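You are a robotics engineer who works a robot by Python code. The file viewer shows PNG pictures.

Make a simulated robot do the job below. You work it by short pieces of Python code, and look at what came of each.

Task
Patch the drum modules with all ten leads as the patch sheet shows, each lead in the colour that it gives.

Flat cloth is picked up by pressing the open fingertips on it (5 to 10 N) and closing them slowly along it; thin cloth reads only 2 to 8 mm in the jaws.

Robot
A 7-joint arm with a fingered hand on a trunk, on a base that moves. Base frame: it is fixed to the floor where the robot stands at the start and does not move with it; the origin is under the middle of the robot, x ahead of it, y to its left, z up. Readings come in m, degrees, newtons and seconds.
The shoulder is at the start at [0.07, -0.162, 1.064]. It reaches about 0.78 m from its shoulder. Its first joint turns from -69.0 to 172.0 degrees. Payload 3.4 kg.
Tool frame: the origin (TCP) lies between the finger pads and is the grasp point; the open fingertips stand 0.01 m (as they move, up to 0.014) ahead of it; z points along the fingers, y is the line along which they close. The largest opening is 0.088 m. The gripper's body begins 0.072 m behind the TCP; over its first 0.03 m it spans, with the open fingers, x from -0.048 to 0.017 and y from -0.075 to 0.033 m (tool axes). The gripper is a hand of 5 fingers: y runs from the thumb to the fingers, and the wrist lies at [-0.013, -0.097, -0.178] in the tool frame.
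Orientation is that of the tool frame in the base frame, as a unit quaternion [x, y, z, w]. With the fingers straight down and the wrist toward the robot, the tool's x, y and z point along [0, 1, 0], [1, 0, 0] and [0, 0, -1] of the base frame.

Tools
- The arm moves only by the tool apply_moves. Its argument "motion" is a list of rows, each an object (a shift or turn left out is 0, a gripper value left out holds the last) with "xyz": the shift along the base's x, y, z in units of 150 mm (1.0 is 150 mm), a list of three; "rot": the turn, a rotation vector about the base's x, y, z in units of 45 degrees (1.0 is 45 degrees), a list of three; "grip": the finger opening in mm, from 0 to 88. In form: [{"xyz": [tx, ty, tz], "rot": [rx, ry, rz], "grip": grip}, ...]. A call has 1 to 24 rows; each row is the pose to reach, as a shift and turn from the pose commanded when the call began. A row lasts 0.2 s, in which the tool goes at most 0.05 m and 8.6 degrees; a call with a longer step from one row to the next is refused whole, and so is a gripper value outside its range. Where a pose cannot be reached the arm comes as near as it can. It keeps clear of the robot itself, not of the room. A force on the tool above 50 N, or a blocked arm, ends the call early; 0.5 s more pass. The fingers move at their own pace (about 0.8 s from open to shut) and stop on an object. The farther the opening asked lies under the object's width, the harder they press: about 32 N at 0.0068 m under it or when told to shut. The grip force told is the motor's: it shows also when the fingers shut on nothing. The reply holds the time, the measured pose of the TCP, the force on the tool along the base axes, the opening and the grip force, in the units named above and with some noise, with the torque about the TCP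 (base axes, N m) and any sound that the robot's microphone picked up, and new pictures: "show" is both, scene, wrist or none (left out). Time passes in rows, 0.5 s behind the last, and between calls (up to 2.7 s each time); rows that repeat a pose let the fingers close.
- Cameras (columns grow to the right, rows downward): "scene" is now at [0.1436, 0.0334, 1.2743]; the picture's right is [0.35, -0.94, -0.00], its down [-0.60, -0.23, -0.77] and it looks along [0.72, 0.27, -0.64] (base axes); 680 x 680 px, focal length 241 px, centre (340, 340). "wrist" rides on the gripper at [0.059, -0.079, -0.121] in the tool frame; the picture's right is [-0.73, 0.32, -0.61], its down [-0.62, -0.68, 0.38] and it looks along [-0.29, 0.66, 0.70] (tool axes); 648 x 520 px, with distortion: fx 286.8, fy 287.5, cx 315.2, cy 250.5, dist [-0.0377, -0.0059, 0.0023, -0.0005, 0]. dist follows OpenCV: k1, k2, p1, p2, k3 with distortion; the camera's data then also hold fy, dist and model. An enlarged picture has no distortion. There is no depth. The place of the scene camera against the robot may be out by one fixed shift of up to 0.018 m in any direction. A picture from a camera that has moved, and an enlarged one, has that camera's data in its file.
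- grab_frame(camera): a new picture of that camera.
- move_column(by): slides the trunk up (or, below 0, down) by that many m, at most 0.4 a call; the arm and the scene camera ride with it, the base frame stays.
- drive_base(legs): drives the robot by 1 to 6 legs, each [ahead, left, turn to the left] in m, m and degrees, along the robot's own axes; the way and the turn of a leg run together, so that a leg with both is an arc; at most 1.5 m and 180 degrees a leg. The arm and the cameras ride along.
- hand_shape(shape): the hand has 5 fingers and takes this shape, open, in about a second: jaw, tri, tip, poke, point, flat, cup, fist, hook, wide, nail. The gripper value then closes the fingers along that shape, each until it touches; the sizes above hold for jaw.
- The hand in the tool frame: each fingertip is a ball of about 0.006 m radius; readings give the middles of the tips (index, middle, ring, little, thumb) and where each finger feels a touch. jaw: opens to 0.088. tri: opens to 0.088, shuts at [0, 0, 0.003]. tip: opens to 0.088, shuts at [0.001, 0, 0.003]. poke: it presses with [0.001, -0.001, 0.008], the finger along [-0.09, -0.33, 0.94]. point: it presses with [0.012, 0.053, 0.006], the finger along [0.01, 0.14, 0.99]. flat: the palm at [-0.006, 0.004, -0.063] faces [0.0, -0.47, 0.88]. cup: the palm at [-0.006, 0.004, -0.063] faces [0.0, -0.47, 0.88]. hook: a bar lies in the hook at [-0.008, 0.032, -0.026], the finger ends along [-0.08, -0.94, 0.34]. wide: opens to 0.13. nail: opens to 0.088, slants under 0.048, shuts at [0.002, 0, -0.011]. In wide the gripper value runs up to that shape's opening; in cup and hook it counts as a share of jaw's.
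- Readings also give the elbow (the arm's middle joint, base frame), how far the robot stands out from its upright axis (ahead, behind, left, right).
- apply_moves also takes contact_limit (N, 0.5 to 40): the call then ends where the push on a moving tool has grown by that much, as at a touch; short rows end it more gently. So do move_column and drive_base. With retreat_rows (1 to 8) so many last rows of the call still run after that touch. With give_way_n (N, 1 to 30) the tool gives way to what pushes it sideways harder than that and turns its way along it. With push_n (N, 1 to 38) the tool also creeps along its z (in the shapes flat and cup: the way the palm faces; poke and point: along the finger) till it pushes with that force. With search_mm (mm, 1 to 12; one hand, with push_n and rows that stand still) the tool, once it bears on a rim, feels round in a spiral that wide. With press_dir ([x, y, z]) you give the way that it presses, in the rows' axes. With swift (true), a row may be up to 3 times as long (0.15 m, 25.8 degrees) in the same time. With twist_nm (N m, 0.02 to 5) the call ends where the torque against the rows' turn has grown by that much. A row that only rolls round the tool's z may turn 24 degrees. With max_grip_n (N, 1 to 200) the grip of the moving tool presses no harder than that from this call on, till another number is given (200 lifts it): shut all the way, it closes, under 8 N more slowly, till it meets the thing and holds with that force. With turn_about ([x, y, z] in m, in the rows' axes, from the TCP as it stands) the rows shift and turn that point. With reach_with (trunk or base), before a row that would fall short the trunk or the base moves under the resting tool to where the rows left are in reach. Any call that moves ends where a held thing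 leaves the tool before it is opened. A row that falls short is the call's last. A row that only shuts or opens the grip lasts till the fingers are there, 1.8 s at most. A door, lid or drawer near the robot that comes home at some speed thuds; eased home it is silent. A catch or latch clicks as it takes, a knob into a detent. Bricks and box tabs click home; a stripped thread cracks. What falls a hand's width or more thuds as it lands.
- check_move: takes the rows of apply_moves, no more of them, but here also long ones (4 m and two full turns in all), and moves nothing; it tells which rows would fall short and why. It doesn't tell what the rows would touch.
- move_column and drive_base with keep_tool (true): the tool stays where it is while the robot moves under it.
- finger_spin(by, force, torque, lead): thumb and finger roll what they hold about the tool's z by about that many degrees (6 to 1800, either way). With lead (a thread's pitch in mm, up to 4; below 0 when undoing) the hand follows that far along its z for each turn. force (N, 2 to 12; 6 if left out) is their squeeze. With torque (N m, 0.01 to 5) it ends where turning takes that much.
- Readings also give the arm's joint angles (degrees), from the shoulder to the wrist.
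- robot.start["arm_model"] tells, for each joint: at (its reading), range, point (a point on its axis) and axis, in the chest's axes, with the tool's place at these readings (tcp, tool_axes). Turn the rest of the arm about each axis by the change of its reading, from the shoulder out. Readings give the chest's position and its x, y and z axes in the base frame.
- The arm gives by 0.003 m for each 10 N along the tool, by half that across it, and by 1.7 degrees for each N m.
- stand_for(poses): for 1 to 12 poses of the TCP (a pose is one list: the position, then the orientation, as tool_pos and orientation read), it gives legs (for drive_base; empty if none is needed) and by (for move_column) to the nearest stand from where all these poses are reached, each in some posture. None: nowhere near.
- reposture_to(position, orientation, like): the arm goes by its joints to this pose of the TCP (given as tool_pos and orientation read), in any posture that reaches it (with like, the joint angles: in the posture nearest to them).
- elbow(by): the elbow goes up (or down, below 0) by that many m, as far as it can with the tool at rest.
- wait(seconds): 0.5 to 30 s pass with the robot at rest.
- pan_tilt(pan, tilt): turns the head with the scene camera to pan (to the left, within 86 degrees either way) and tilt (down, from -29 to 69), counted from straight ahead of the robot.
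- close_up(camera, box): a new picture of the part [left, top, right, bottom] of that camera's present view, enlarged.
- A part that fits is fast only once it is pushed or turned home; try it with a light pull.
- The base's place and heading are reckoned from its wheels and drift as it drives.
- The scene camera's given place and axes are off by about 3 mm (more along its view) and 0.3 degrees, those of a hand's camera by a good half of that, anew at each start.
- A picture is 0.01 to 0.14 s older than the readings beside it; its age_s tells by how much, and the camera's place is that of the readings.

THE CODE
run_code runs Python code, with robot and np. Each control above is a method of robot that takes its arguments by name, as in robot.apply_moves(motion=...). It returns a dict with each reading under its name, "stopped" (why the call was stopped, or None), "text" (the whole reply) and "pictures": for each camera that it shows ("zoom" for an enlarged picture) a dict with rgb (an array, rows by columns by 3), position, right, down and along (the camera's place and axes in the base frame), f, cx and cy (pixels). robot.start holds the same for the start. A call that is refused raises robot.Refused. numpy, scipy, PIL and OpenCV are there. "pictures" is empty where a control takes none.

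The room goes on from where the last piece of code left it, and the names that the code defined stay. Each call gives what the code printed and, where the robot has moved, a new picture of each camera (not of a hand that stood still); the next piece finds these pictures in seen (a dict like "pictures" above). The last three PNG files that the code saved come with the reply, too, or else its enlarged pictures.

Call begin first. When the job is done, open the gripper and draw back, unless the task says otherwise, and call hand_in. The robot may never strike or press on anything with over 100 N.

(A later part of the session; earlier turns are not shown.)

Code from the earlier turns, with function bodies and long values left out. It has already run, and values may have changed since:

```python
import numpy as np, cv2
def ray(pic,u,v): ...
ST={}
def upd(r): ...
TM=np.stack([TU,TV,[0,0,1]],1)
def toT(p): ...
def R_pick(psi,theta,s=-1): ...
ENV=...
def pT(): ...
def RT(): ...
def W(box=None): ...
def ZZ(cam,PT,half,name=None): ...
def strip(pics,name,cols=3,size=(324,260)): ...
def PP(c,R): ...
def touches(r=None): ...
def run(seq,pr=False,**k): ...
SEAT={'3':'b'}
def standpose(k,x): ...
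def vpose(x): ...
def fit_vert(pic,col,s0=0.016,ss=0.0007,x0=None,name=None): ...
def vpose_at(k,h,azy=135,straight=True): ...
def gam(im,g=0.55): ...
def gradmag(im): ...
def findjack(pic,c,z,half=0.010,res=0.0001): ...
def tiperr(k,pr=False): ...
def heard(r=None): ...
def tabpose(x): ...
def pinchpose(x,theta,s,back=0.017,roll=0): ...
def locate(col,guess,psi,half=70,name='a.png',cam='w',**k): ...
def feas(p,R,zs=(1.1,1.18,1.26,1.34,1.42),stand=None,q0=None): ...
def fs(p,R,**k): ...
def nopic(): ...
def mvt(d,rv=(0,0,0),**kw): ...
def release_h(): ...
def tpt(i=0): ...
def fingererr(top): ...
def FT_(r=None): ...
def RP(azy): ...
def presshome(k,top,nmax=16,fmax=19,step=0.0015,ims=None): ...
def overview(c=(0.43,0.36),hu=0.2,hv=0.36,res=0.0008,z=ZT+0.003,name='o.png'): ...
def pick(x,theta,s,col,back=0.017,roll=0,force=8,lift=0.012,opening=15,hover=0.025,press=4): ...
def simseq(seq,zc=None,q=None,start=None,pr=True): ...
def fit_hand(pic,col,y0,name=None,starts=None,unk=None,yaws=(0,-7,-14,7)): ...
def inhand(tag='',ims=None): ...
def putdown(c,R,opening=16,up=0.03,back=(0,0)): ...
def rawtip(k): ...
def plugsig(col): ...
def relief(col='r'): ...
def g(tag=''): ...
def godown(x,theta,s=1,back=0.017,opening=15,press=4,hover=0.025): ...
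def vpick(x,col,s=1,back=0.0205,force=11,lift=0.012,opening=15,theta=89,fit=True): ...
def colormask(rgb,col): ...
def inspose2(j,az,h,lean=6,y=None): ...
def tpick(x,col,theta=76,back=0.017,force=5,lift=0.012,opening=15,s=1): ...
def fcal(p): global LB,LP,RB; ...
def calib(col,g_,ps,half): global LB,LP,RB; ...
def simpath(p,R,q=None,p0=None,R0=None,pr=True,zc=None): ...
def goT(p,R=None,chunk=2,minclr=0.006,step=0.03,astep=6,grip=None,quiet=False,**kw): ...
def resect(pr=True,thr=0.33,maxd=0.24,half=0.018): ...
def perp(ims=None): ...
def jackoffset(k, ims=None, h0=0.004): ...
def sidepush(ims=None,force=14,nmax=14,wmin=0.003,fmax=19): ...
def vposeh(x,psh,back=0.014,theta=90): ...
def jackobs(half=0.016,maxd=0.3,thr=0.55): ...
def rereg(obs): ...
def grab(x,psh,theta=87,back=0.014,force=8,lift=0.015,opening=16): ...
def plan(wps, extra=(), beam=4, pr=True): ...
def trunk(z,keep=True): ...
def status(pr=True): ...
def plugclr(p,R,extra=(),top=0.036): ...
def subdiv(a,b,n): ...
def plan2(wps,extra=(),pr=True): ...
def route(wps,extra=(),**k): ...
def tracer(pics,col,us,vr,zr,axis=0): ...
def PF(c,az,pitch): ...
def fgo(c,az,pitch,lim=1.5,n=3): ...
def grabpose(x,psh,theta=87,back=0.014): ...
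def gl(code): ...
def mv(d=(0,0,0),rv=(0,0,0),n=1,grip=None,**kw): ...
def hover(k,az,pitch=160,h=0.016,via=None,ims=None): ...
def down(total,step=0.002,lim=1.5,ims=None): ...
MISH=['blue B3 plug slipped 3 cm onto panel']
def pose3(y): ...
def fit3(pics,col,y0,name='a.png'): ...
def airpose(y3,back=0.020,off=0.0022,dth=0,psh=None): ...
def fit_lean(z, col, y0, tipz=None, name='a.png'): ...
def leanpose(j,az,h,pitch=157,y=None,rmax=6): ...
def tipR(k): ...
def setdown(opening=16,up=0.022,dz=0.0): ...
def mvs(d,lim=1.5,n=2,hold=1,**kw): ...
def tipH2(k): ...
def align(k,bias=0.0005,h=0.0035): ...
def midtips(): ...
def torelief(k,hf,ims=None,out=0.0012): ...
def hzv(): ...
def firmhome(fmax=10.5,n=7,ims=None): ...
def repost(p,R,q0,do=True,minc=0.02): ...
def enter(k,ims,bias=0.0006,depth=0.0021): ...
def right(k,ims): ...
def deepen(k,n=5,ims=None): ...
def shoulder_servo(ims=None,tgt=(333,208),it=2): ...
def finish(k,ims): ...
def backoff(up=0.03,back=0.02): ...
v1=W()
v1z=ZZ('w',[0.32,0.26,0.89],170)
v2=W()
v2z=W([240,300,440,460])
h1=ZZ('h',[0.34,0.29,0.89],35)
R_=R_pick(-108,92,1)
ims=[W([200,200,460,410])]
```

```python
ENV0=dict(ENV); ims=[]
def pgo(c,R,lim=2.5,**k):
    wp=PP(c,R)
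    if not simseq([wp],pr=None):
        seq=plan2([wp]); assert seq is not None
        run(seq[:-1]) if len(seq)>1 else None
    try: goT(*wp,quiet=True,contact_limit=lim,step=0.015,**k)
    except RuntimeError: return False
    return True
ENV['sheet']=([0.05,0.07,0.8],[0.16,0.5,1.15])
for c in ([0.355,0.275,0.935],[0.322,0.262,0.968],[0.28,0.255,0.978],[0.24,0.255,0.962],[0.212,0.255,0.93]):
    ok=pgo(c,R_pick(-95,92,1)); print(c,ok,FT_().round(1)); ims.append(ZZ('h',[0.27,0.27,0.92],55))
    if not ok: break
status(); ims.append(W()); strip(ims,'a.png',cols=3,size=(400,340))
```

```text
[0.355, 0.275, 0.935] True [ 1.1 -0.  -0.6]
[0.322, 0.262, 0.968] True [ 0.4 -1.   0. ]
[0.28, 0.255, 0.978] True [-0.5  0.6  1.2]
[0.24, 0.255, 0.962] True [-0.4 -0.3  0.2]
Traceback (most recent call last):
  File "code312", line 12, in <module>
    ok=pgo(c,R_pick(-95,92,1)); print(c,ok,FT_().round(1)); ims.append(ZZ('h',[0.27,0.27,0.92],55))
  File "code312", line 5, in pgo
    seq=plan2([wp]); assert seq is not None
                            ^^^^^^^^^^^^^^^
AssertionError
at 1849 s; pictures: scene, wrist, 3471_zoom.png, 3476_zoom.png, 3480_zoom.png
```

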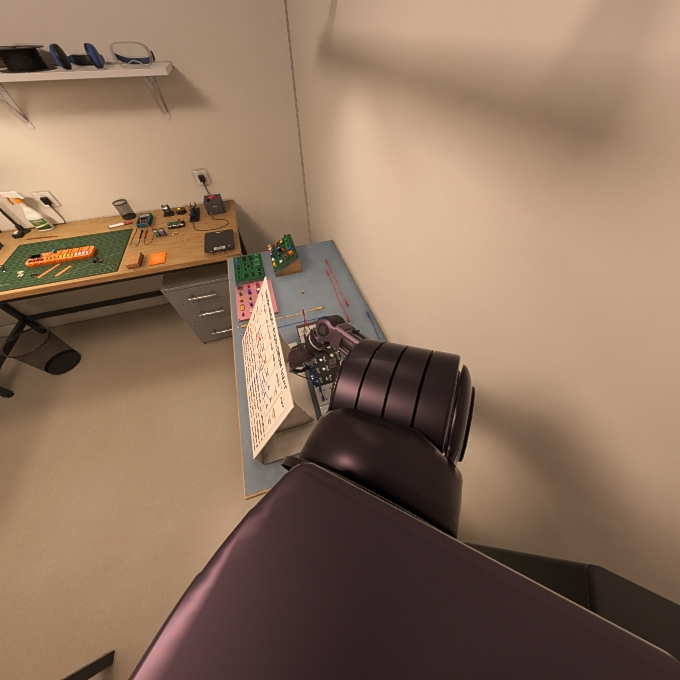

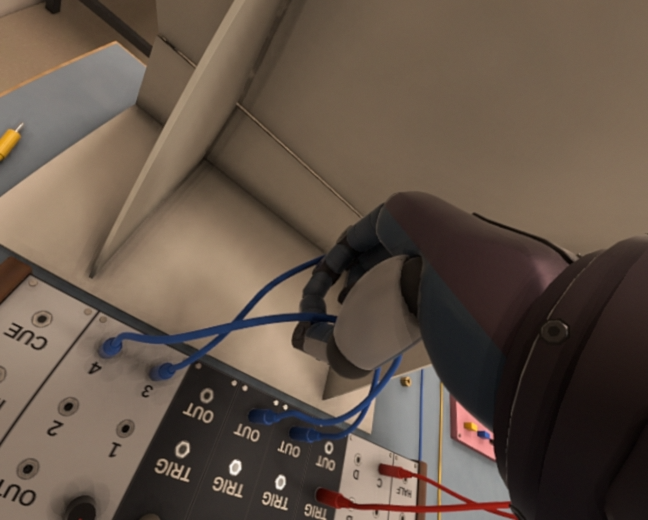

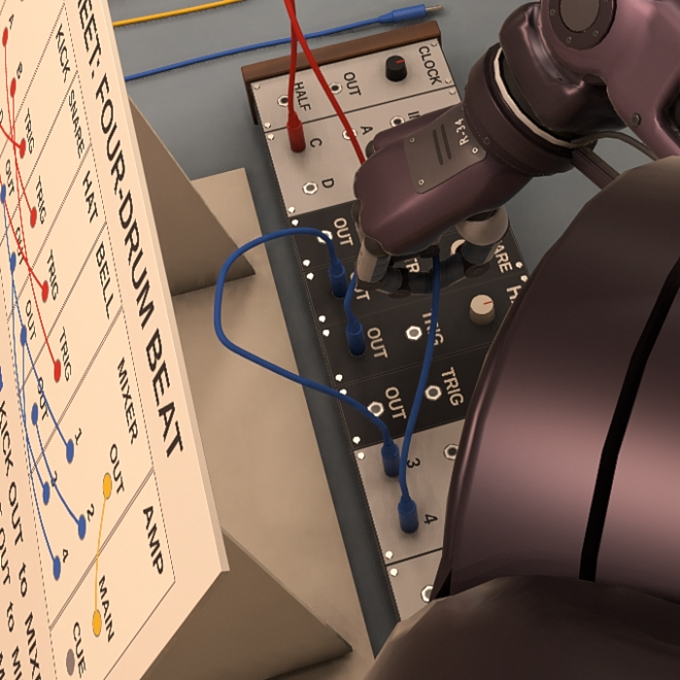

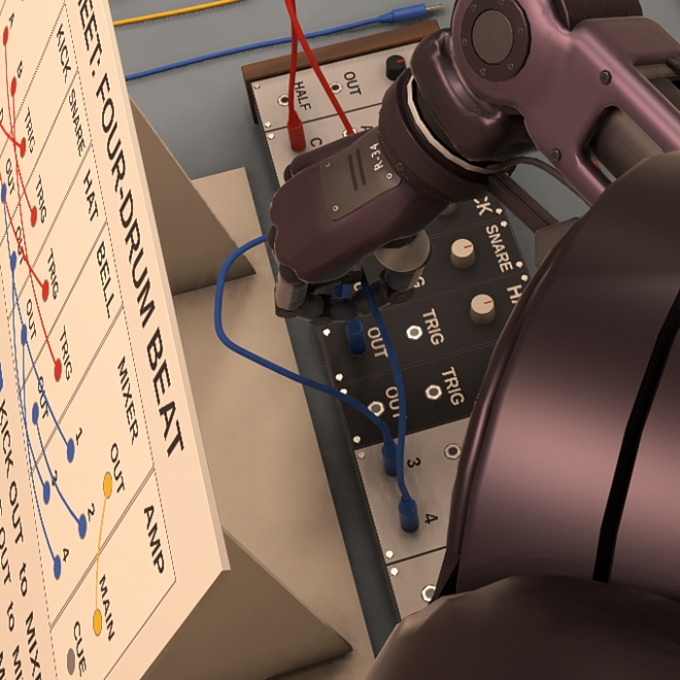

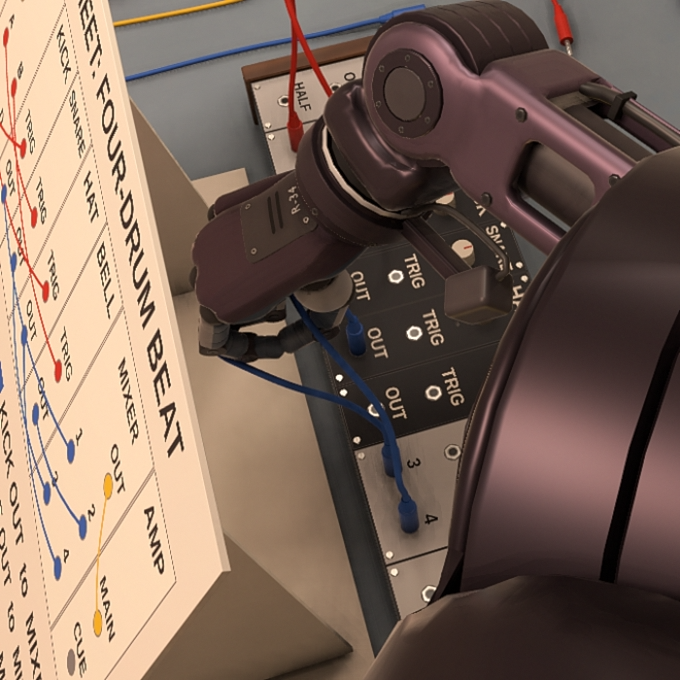

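```python
w=W()
def hit(pic,u,v,axis,val):
    o,d=ray(pic,u,v); o=toT(o); d=d@TM; return o+d*(val-o[axis])/d[axis]
print(hit(w,205,162,2,0.802),hit(w,93,277,2,0.802),hit(w,325,398,2,0.802))
gv=hit(w,93,277,2,0.802)[1]
print(hit(v2,555,185,1,gv),hit(w,240,103,1,gv),hit(w,287,10,1,gv)); nopic()
```

```text
[0.0671 0.1569 0.802 ] [0.2365 0.153  0.802 ] [0.2321 0.4065 0.802 ]
[0.1698 0.153  1.0932] [0.0591 0.153  0.8895] [0.1124 0.153  0.9989]
at 1851 s; pictures: n.png
```

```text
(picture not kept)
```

```python
ENV['sheet']=([0.05,0.07,0.8],[0.135,0.5,1.15]); ims=[]
for c in ([0.212,0.258,0.93],[0.20,0.262,0.895]):
    ok=pgo(c,R_pick(-95,92,1)); print(c,ok,FT_().round(1)); ims.append(ZZ('h',[0.27,0.27,0.92],55))
    if not ok: break
mv(grip=34,n=3,max_grip_n=5); ims.append(W())
for c in ([0.208,0.258,0.94],[0.24,0.255,0.985],[0.29,0.25,1.0]):
    ok=pgo(c,R_pick(-95,92,1)); print(c,ok,FT_().round(1)); ims.append(ZZ('h',[0.27,0.27,0.92],55))
    if not ok: break
ENV['sheet']=ENV0['sheet']; status(); strip(ims,'a.png',cols=3,size=(400,340))
```

```text
[0.212, 0.258, 0.93] True [-0.3  0.1  0.3]
[0.2, 0.262, 0.895] True [-0.6  0.2 -0.5]
[0.208, 0.258, 0.94] True [-0.3  0.2 -0.5]
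[0.24, 0.255, 0.985] True [-0.2 -0.1 -0.7]
HALT
t 1869.4 pos [0.6397, 0.1603, 0.9851] q [0.711, -0.702, -0.015, -0.012] F [-0.5, -1.2, -2.3] T [0.02, 0.08, -0.04] grip 0.0354 0.1 stop stopped in row 2: the force on the tool changed by as much as was asked; the commanded pose now lies on the row's line, as far along as the tool got J [-19.3, 27.8, 34.7, 98.5, 66.0, -77.3, -65.8]
  EXTRA ["joints allow a turn about the tool's z of: [90.0, -190.0]", 'stops so far: 1, the hardest at 54 N', "stopped in row 2: the force on the tool changed by as much as was asked; the commanded pose now lies on the row's line, as far along as the tool got"]
TCP [0.284 0.252 0.985] zc 1.42 J [-19.  28.  35.  98.  66. -77. -66.] arm {} hand {}
[0.29, 0.25, 1.0] False [-0.6 -1.1 -2.3]
TCP [0.284 0.252 0.985] zc 1.42 J [-19.  28.  35.  98.  66. -77. -66.] arm {} hand {}
at 1869 s; pictures: scene, wrist, a.png
```

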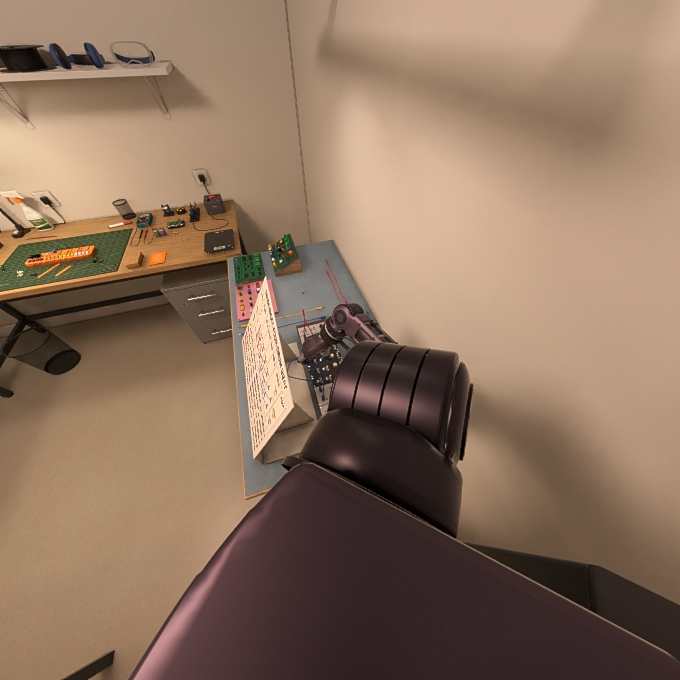

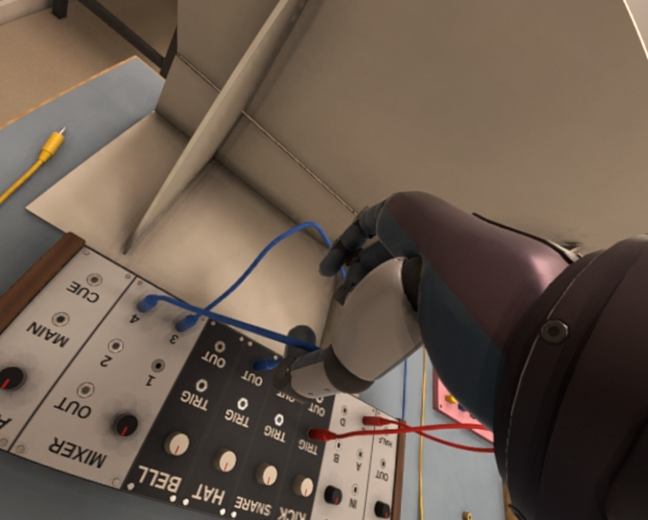

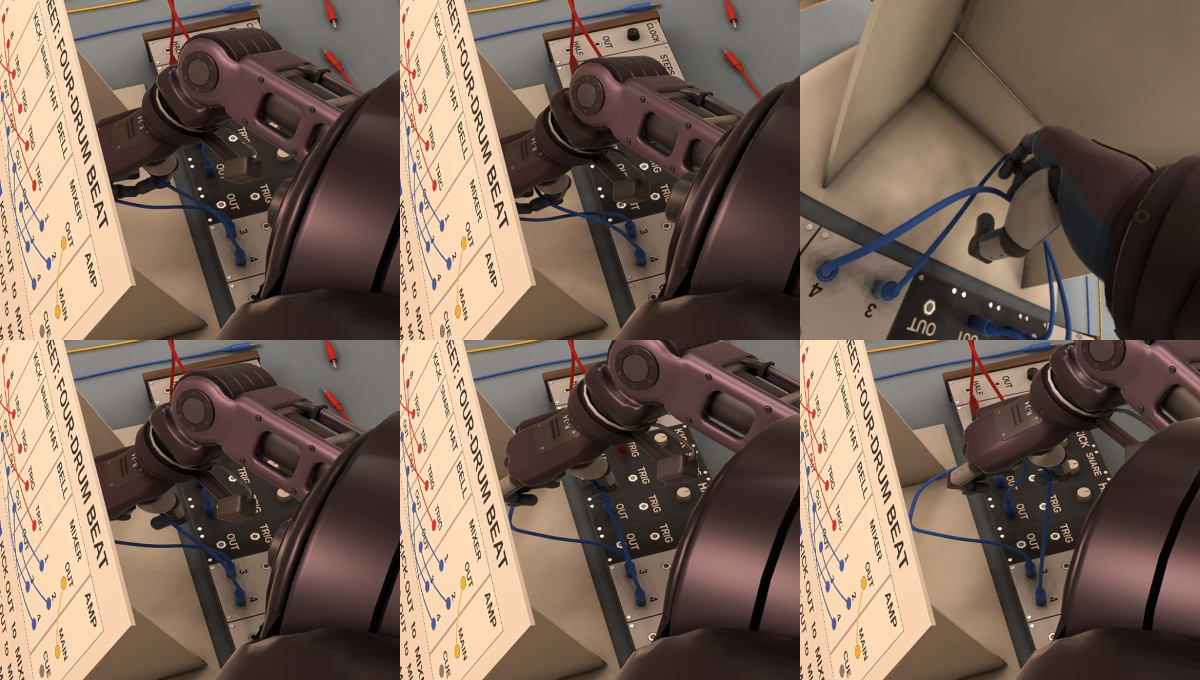

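```python
ENV['sheet']=([0.05,0.07,0.8],[0.135,0.5,1.15]); ims=[]
for c in ([0.265,0.255,0.975],[0.225,0.258,0.95],[0.21,0.262,0.91]):
    ok=pgo(c,R_pick(-95,92,1),lim=3.5); print(c,ok,FT_().round(1))
    if not ok: break
mv(grip=62,n=4,max_grip_n=5); ims.append(W()); print((np.array(ST['r']['fingertips'])*1000).round())
for c in ([0.215,0.26,0.95],[0.235,0.255,0.99]):
    ok=pgo(c,R_pick(-95,92,1)); print(c,ok,FT_().round(1)); ims.append(ZZ('h',[0.27,0.27,0.92],55)); ims.append(W())
    if not ok: break
status(); strip(ims,'a.png',cols=3,size=(400,340))
```

```text
[0.265, 0.255, 0.975] True [ 0.3 -1.3  0.4]
[0.225, 0.258, 0.95] True [-0.8 -0.5  0.1]
[0.21, 0.262, 0.91] True [-0.6  1.4  0.2]
[[ -0.  37.  -2.]
 [ -7.  -4. -40.]
 [-21.  -5. -46.]
 [-31.  -6. -52.]
 [ -0. -39.  -3.]]
[0.215, 0.26, 0.95] True [ 1.   0.6 -0.1]
HALT
t 1882.1 pos [0.5879, 0.1597, 0.9728] q [0.712, -0.702, -0.009, -0.014] F [3.2, 0.0, -1.4] T [0.01, -0.16, 0.01] grip 0.0622 0.1 stop stopped in row 4: the force on the tool changed by as much as was asked; the commanded pose now lies on the row's line, as far along as the tool got J [-16.0, 33.2, 20.5, 96.8, 64.7, -67.6, -56.7]
  EXTRA ["joints allow a turn about the tool's z of: [90.0, -180.0]", 'stops so far: 1, the hardest at 54 N', "stopped in row 4: the force on the tool changed by as much as was asked; the commanded pose now lies on the row's line, as far along as the tool got"]
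TCP [0.232 0.257 0.973] zc 1.42 J [-16.  33.  20.  97.  65. -68. -57.] arm {} hand {}
[0.235, 0.255, 0.99] False [ 3.2 -0.3 -1.4]
TCP [0.232 0.257 0.973] zc 1.42 J [-16.  33.  20.  97.  65. -68. -57.] arm {} hand {}
at 1882 s; pictures: scene, wrist, a.png
```

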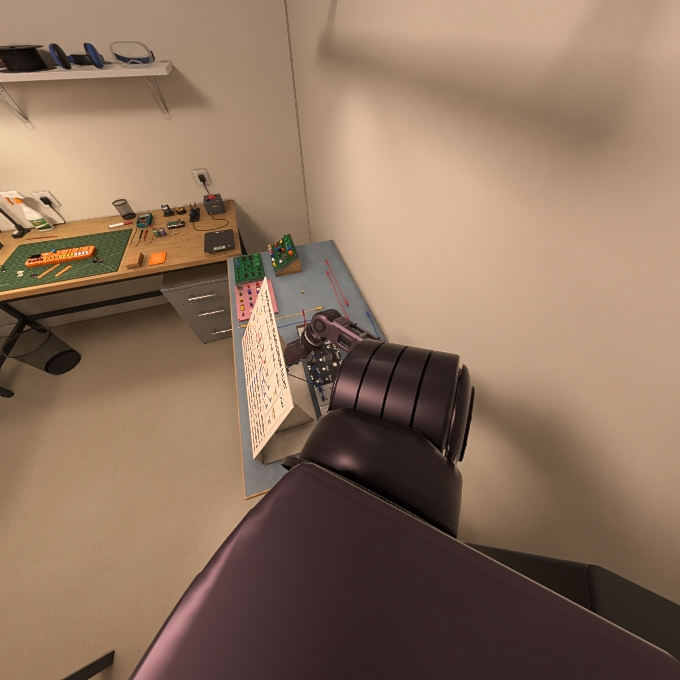

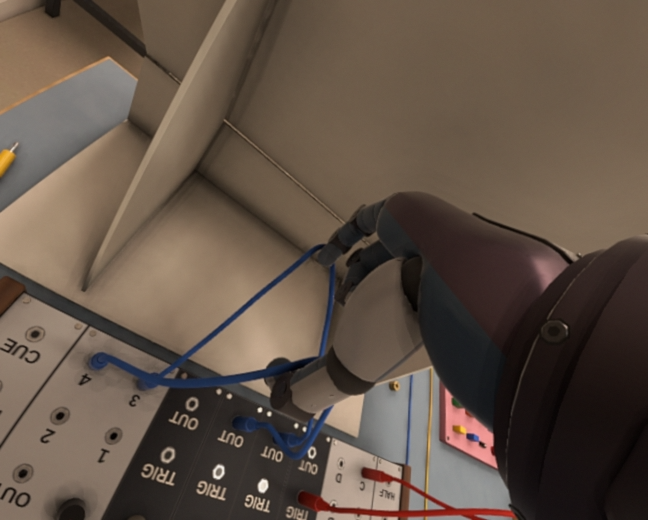

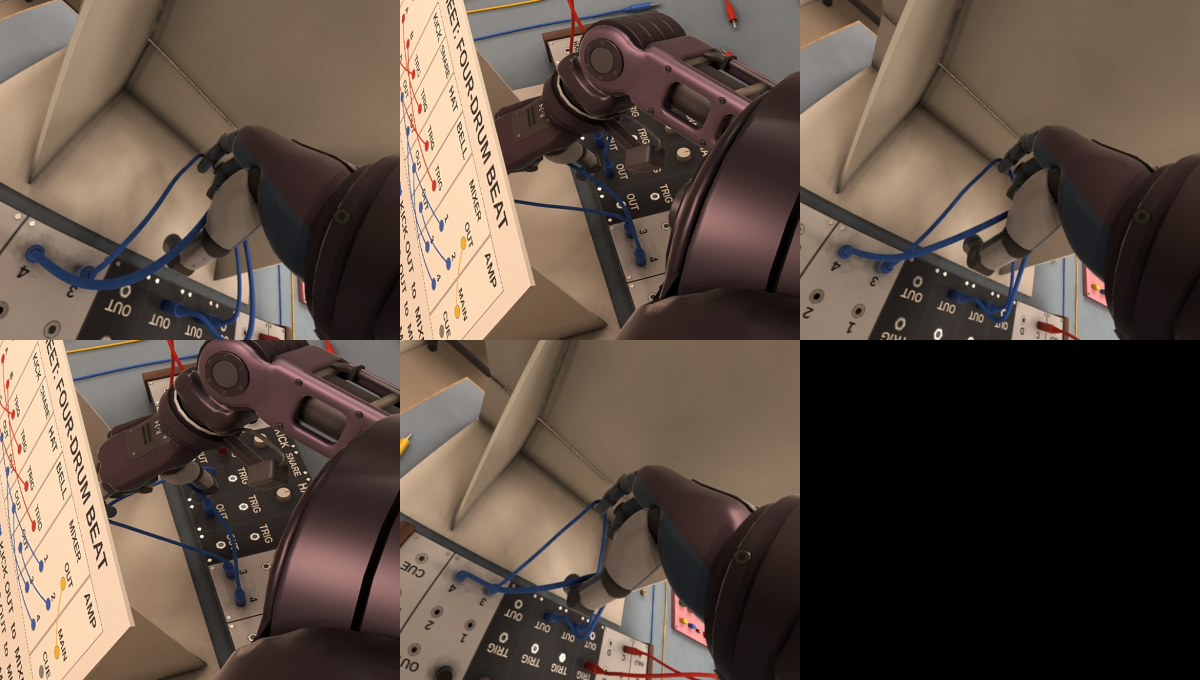

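```python
ims=[]
r=mv([0.014,0,-0.004],n=3); print(FT_().round(1)); ims.append(W())
for c in ([0.252,0.255,0.998],[0.255,0.255,1.02]):
    ok=pgo(c,R_pick(-95,92,1),lim=2); print(c,ok,FT_().round(1)); ims.append(ZZ('h',[0.27,0.27,0.92],55)); ims.append(W())
    if not ok: break
status(); strip(ims,'a.png',cols=3,size=(400,340))
```

```text
[-0.   0.9  0. ]
[0.252, 0.255, 0.998] True [ 0.3 -0.2  0. ]
[0.255, 0.255, 1.02] True [0.1 0.9 1.2]
TCP [0.255 0.258 1.009] zc 1.42 J [-16.  30.  31. 102.  64. -79. -58.] arm {} hand {}
at 1887 s; pictures: scene, wrist, a.png
```

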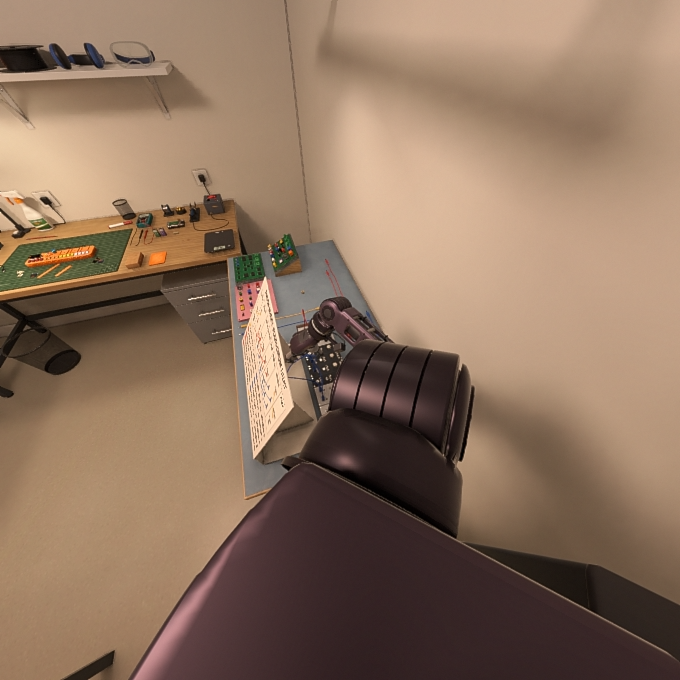

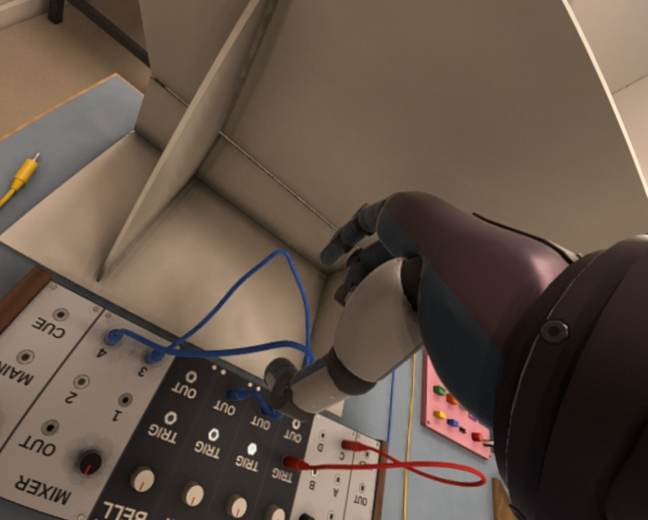

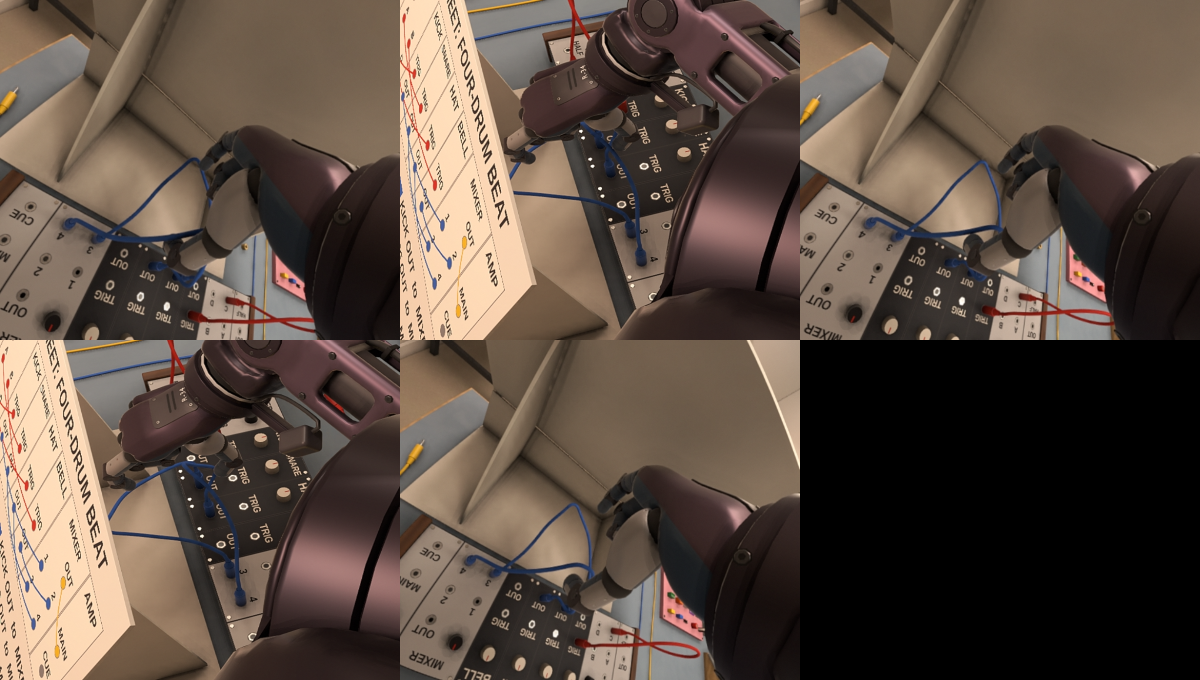

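```python
ENV['sheet']=([0.05,0.07,0.8],[0.2,0.5,1.15]); ims=[]
mv(grip=16,n=3,max_grip_n=5)
route([PP([0.34,0.24,1.0],R_pick(-90,100,1))])
r=upd(robot.hand_shape(shape='point'))
def comb(vt,ims,az=97):
    for c in ([0.305,vt,0.917],[0.27,vt,0.916],[0.25,vt,0.904],[0.24,vt,0.894],[0.262,vt,0.915],[0.305,vt,0.922]):
        r=fgo(c,az,158,lim=2.5,n=3)
        if r['stopped']: return False
    ims.append(ZZ('h',[0.27,0.29,0.91],55)); return True
route([PF([0.315,0.25,0.955],100,130),PF([0.312,0.22,0.92],97,158)],extra=[PF([0.24,0.22,0.894],97,158),PF([0.303,0.33,0.917],97,158),PF([0.24,0.33,0.894],97,158)])
ims.append(ZZ('h',[0.27,0.29,0.91],55)); ok=comb(0.22,ims); status()
if ok: ok=comb(0.335,ims); status()
ims.append(W()); strip(ims,'a.png',cols=2,size=(486,390))
```

```text
plan2 ['.'] margin 0.056 t 0.3
TCP [0.34  0.245 0.988] zc 1.42 J [-27.  25.  43. 100.  70. -76. -81.] arm {} hand {}
plan2 ['.', ('z', 1.28), '.'] margin 0.066 t 7.7
TCP [0.365 0.235 0.93 ] zc 1.28 J [ -39.    0.   56.  115.   98.  -50. -150.] arm {} hand {}
[0.3063 0.2196 0.9151] [-0.3  1.1  0.9] None none
[0.2695 0.2206 0.9167] [-0.1  0.5 -0.1] None none
[0.2494 0.2216 0.9031] [ 0.6  0.2 -0.1] None none
[0.2404 0.2186 0.8945] [ 0.7 -0.1  0.5] None none
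[0.262  0.2195 0.9165] [ 0.3 -0.9  0.4] None none
[0.3052 0.2202 0.9205] [-0.3  1.   0. ] None none
TCP [0.36  0.231 0.931] zc 1.28 J [ -49.    8.   46.  116.  106.  -35. -153.] arm {'wall': 0.035} hand {}
[0.3059 0.3352 0.9178] [-0.2 -0.4 -0.9] None none
[0.2693 0.3355 0.9166] [0.2 0.1 0.1] None none
[0.2488 0.3351 0.9028] [-0.  -0.1  0.4] None none
[0.2392 0.334  0.8934] [0.4 0.1 0.5] None none
[0.2636 0.3346 0.9173] [ 0.1 -0.4 -0.5] None none
[0.3047 0.3355 0.9216] [-0.8 -0.6  0.2] None none
TCP [0.358 0.347 0.933] zc 1.28 J [ -36.   26.   44.   99.  106.  -35. -146.] arm {'wall': 0.028} hand {}
at 1933 s; pictures: scene, wrist, a.png
```

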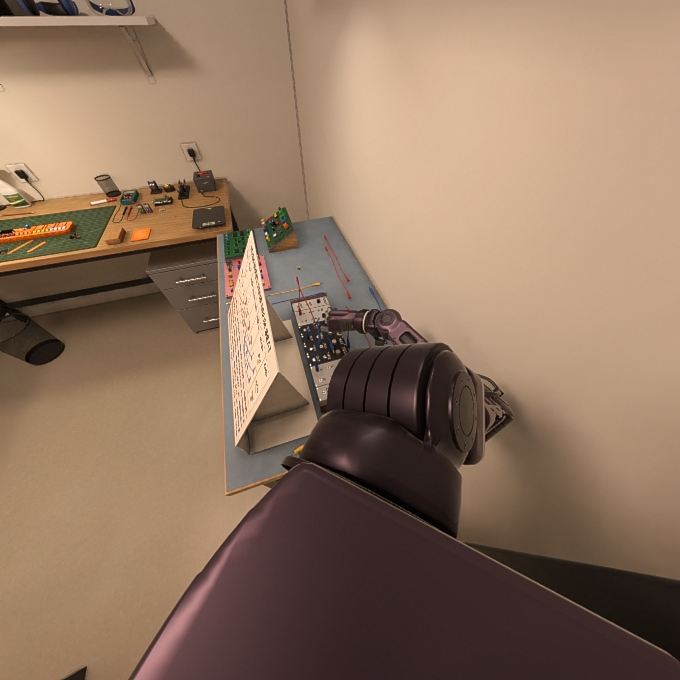

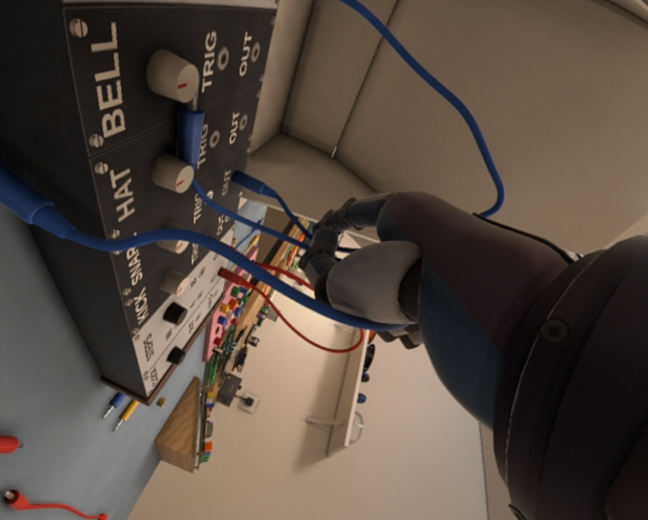

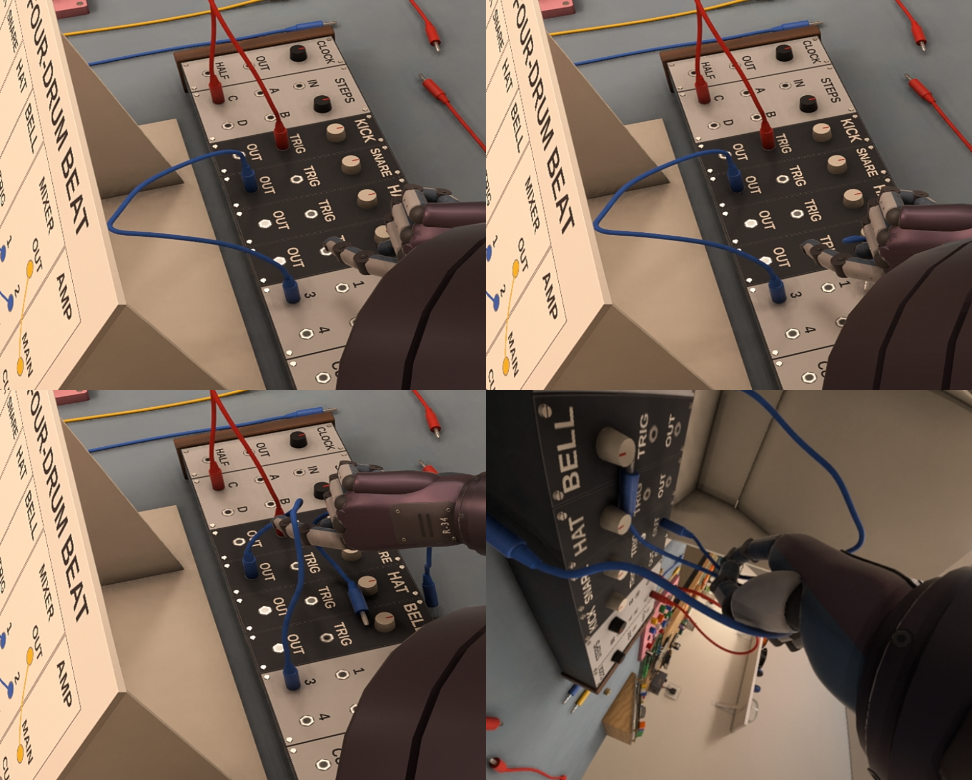

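```python
MISH.append('HO-4 blue lead pulled out of both jacks by the hand while tidying its loop'); SEAT.pop('HO'); SEAT.pop('4')
ENV['sheet']=ENV0['sheet']
print(touches(),FT_(),(np.array(ST['r']['fingertips'])*1000).round())
a=ZZ('h',[0.35,0.31,0.9],42); b=W([240,190,460,366]); strip([a,b],'a.png',cols=2,size=(680,600))
```

```text
none [-0.7654 -0.6278  0.2   ] [[ 10.  52.   0.]
 [ -8.  -7. -48.]
 [-21.  -9. -53.]
 [-31.  -8. -57.]
 [ 14.  26. -22.]]
at 1933 s; pictures: a.png
```

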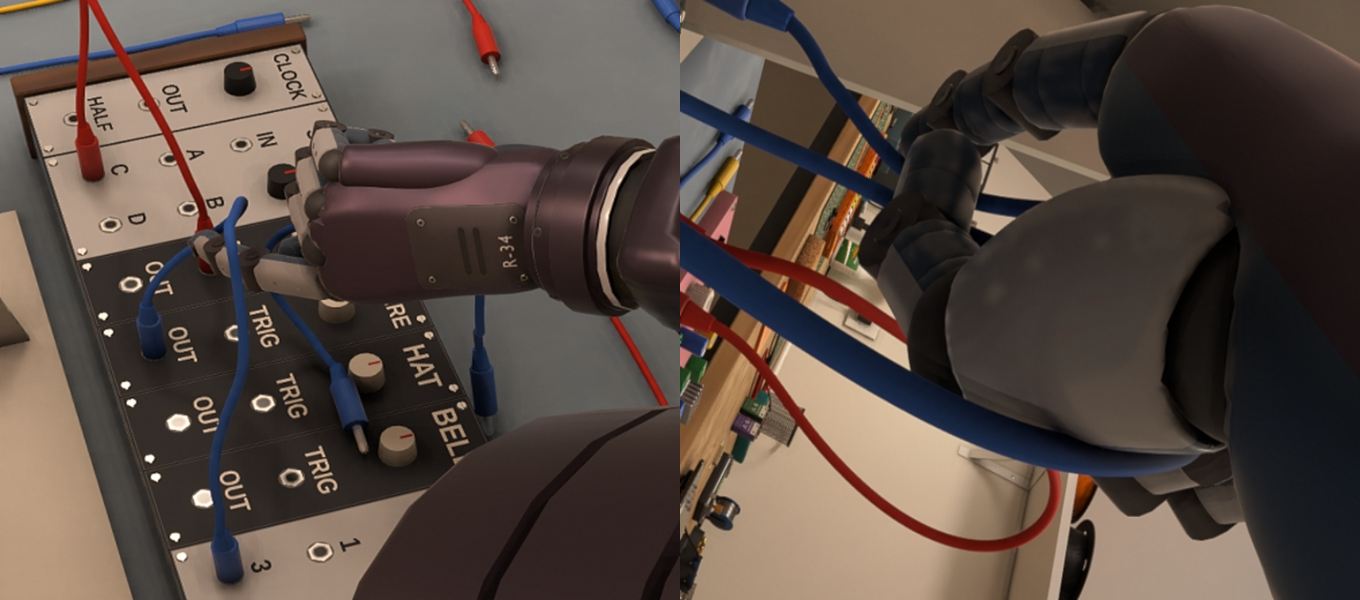

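```python
ims=[]
for c in ([0.303,0.315,0.918],[0.303,0.29,0.918]):
    r=fgo(c,97,158,lim=1.5,n=3); ims.append(ZZ('h',[0.33,0.29,0.9],48)); ims.append(W())
    if r['stopped']: break
strip(ims,'a.png',cols=2,size=(560,480))
```

```text
[0.3036 0.3145 0.9174] [-0.1 -0.5 -0.1] None none
[0.3035 0.29   0.9166] [-0.2 -0.3  0.3] None none
at 1936 s; pictures: scene, wrist, a.png
```

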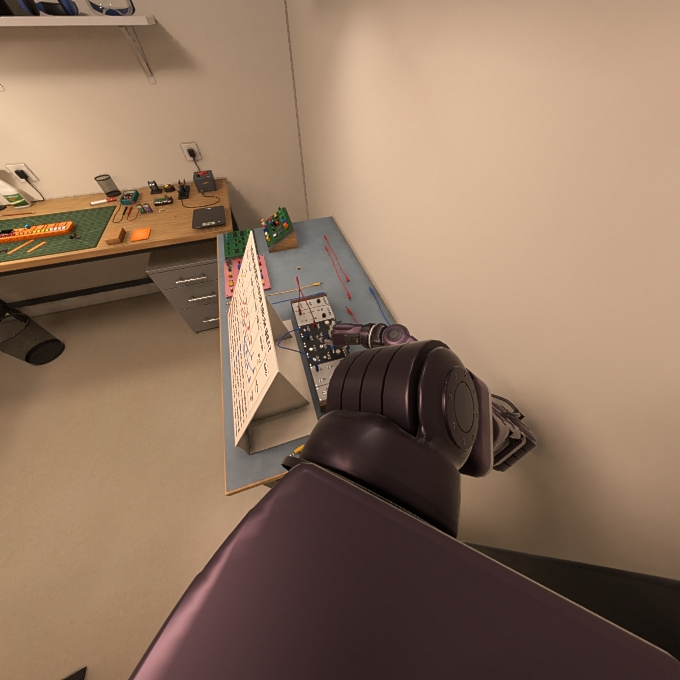

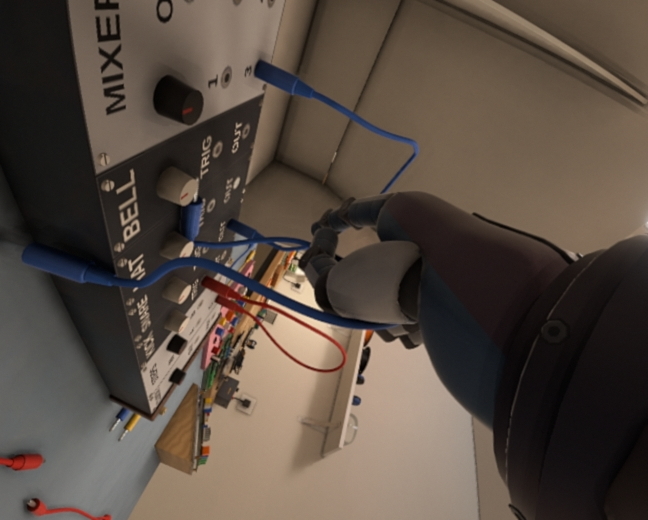

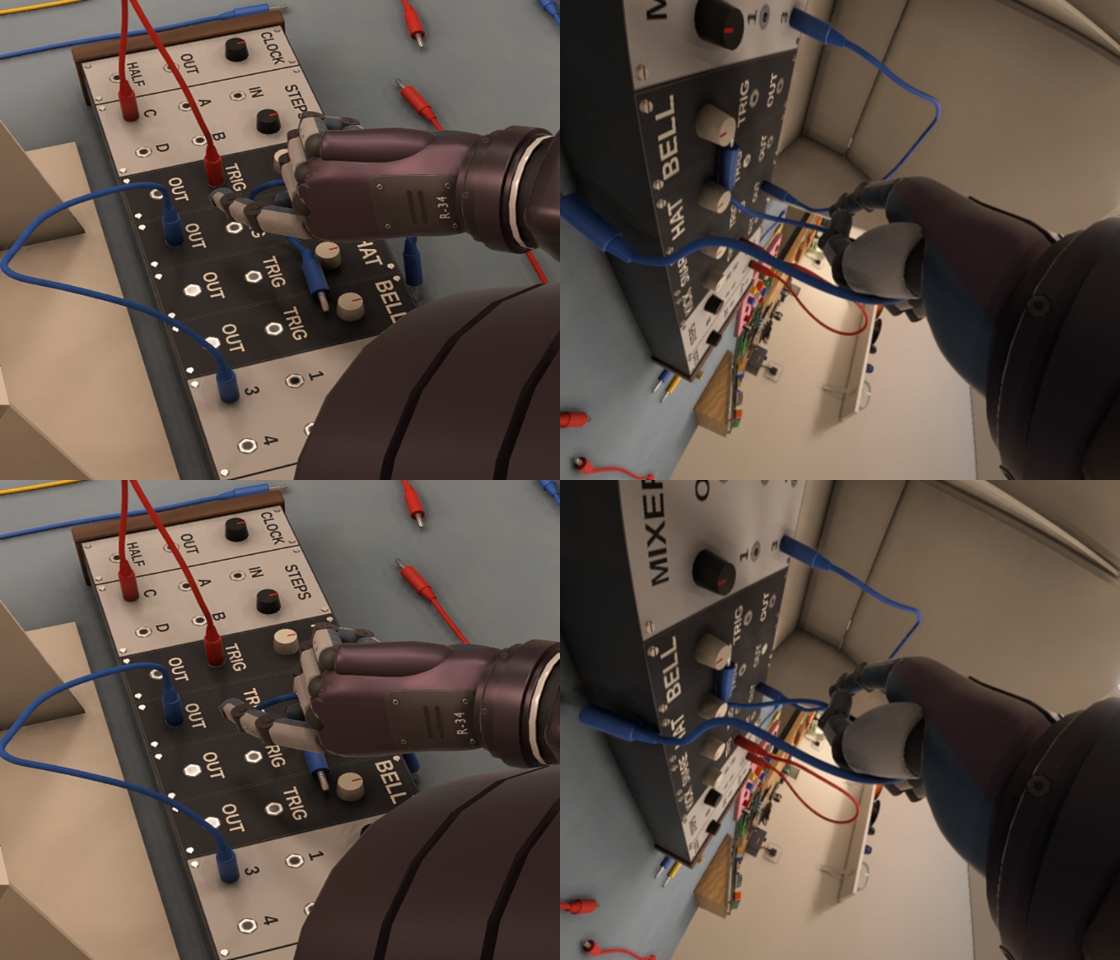

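```python
def groute(wps,extra=(),lim=2.5,**k):
    k.setdefault('step',0.02); route(wps,extra,contact_limit=lim,**k)
ims=[]
groute([(pT()+[0.01,0,0.045],RT())]); ims.append(ZZ('h',[0.37,0.28,0.9],55)); ims.append(W())
groute([PP([0.445,0.22,0.945],R_pick(-95,122,1))]); ims.append(ZZ('h',[0.42,0.26,0.88],55)); ims.append(W())
strip(ims,'a.png',cols=2,size=(560,480))
```

```text
plan2 [('e', -0.04), ('z', 1.35), '.'] margin 0.088 t 1.1
TCP [0.369 0.3   0.972] zc 1.35 J [ -30.   10.   54.  100.   96.  -50. -152.] arm {} hand {}
plan2 ['.'] margin 0.048 t 0.7
TCP [0.444 0.226 0.936] zc 1.35 J [ -30.    8.   69.  104.   73.  -76. -112.] arm {'wall': 0.048} hand {}
at 1951 s; pictures: scene, wrist, a.png
```

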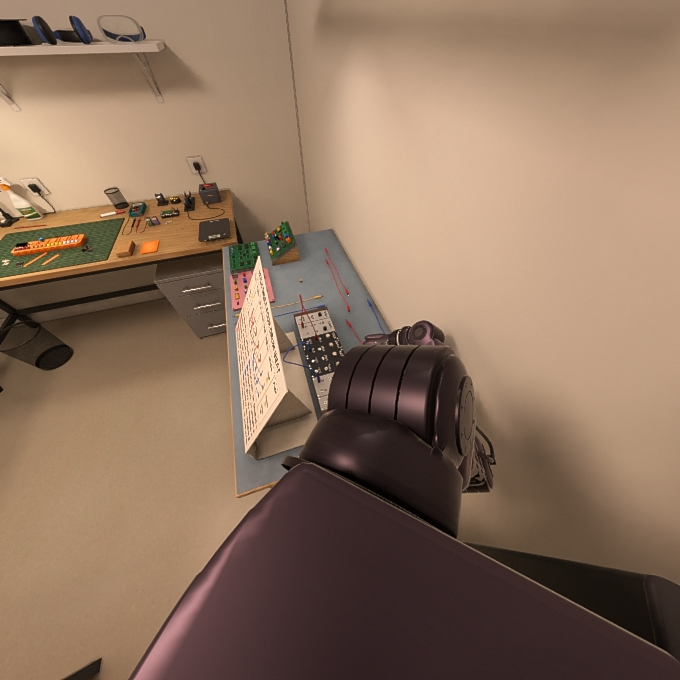

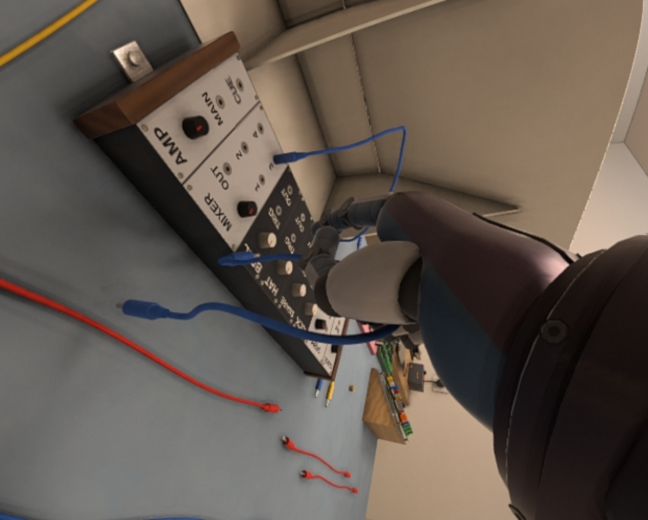

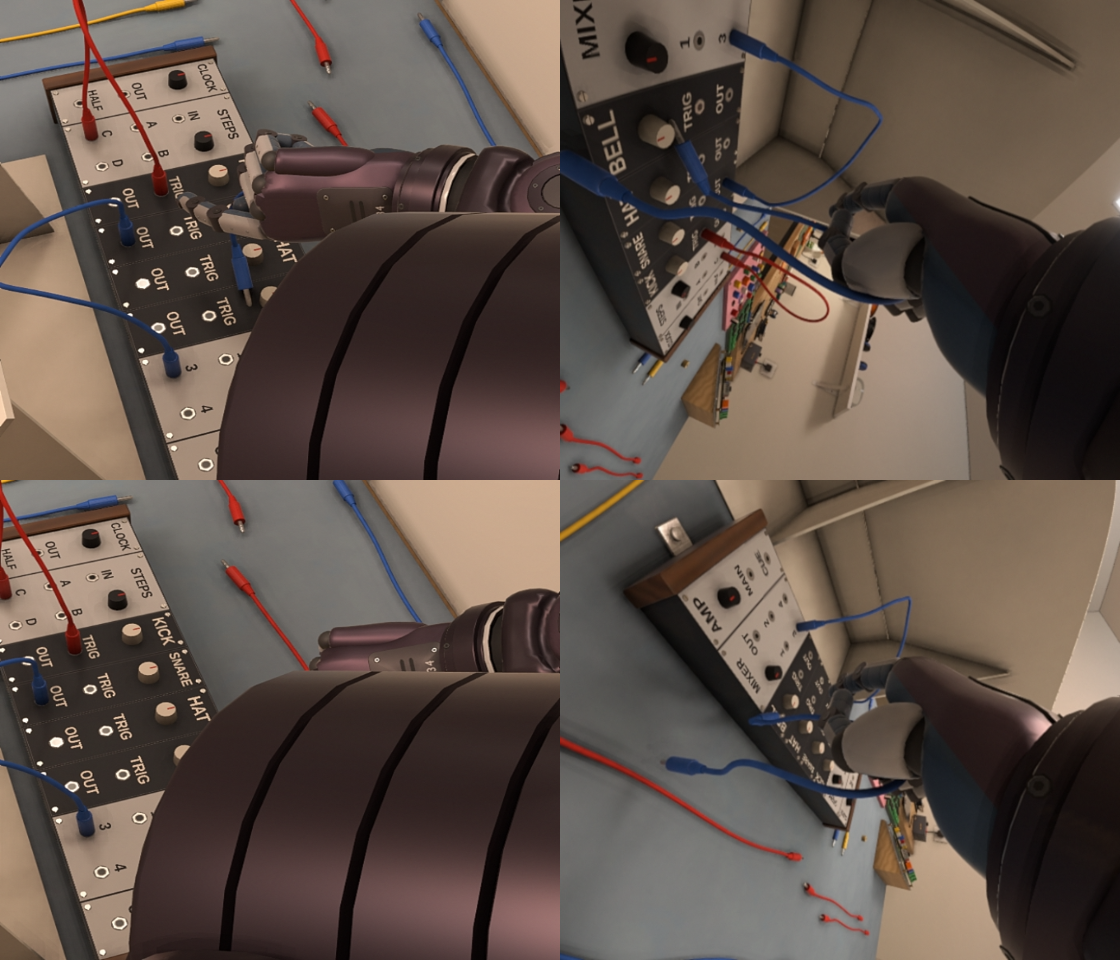

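```python
ims=[]
groute([PP([0.465,0.22,0.905],R_pick(-118,108,1))]); ims.append(W())
groute([PP([0.475,0.27,0.865],R_pick(-130,96,1)),PP([0.478,0.31,0.84],R_pick(-135,92,1))]); ims.append(W())
strip(ims,'a.png',cols=2,size=(560,480))
```

```text
plan2 ['.'] margin 0.049 t 0.5
TCP [0.467 0.223 0.896] zc 1.35 J [-21.   6.  74.  99.  58. -78. -92.] arm {} hand {}
plan2 ['.', '.'] margin 0.03 t 1.5
TCP [0.477 0.315 0.83 ] zc 1.35 J [ -9.  26.  68.  58.  55. -67. -81.] arm {'wall': 0.03} hand {'wall': 0.018}
at 1966 s; pictures: scene, wrist, a.png
```

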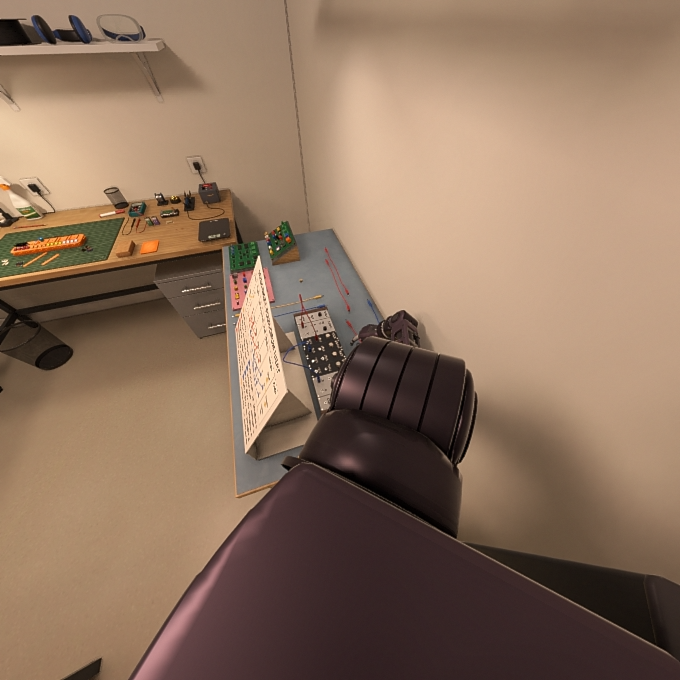

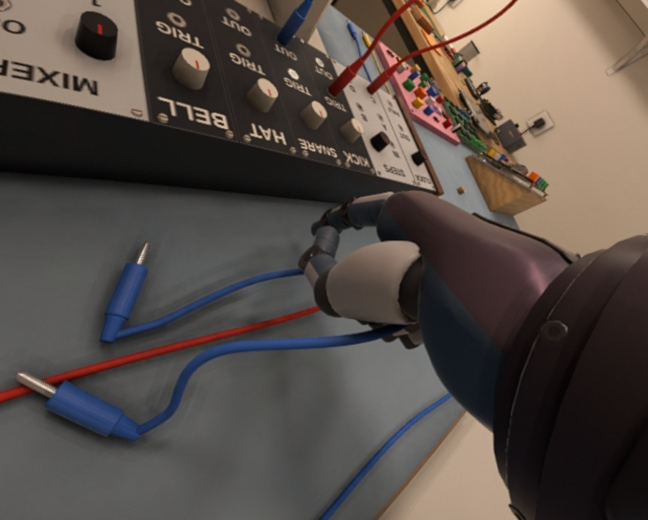

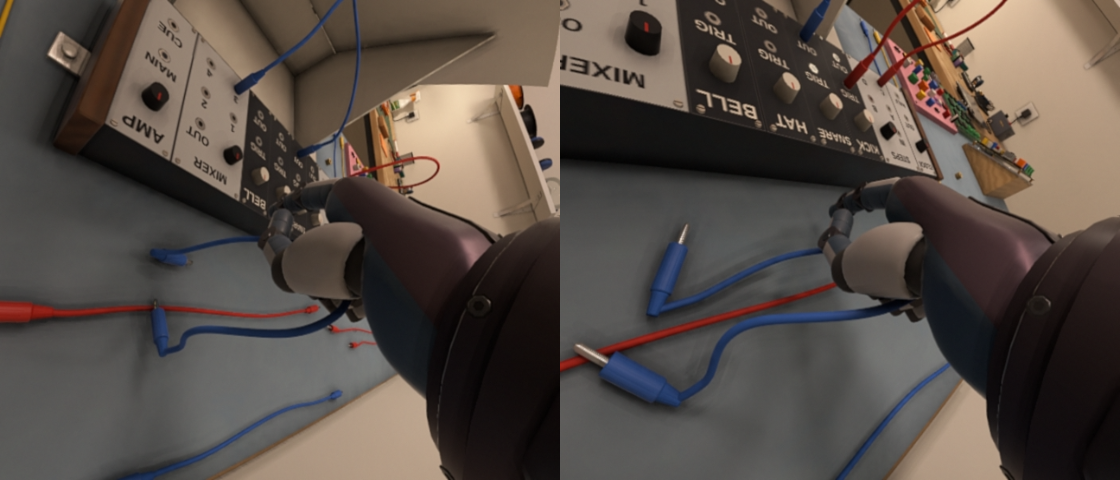

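```python
ims=[]
groute([PP([0.472,0.355,0.838],R_pick(-138,92,1))]); ims.append(W())
r=upd(robot.hand_shape(shape='nail')); print(heard(),FT_()); ims.append(W())
strip(ims,'a.png',cols=2,size=(560,480))
```

```text
plan2 ['.'] margin 0.037 t 1.6
TCP [0.474 0.358 0.827] zc 1.35 J [ -2.  33.  65.  43.  54. -62. -82.] arm {'wall': 0.037} hand {}
[] [0.3182 0.1695 0.9   ]
at 1970 s; pictures: scene, wrist, a.png
```

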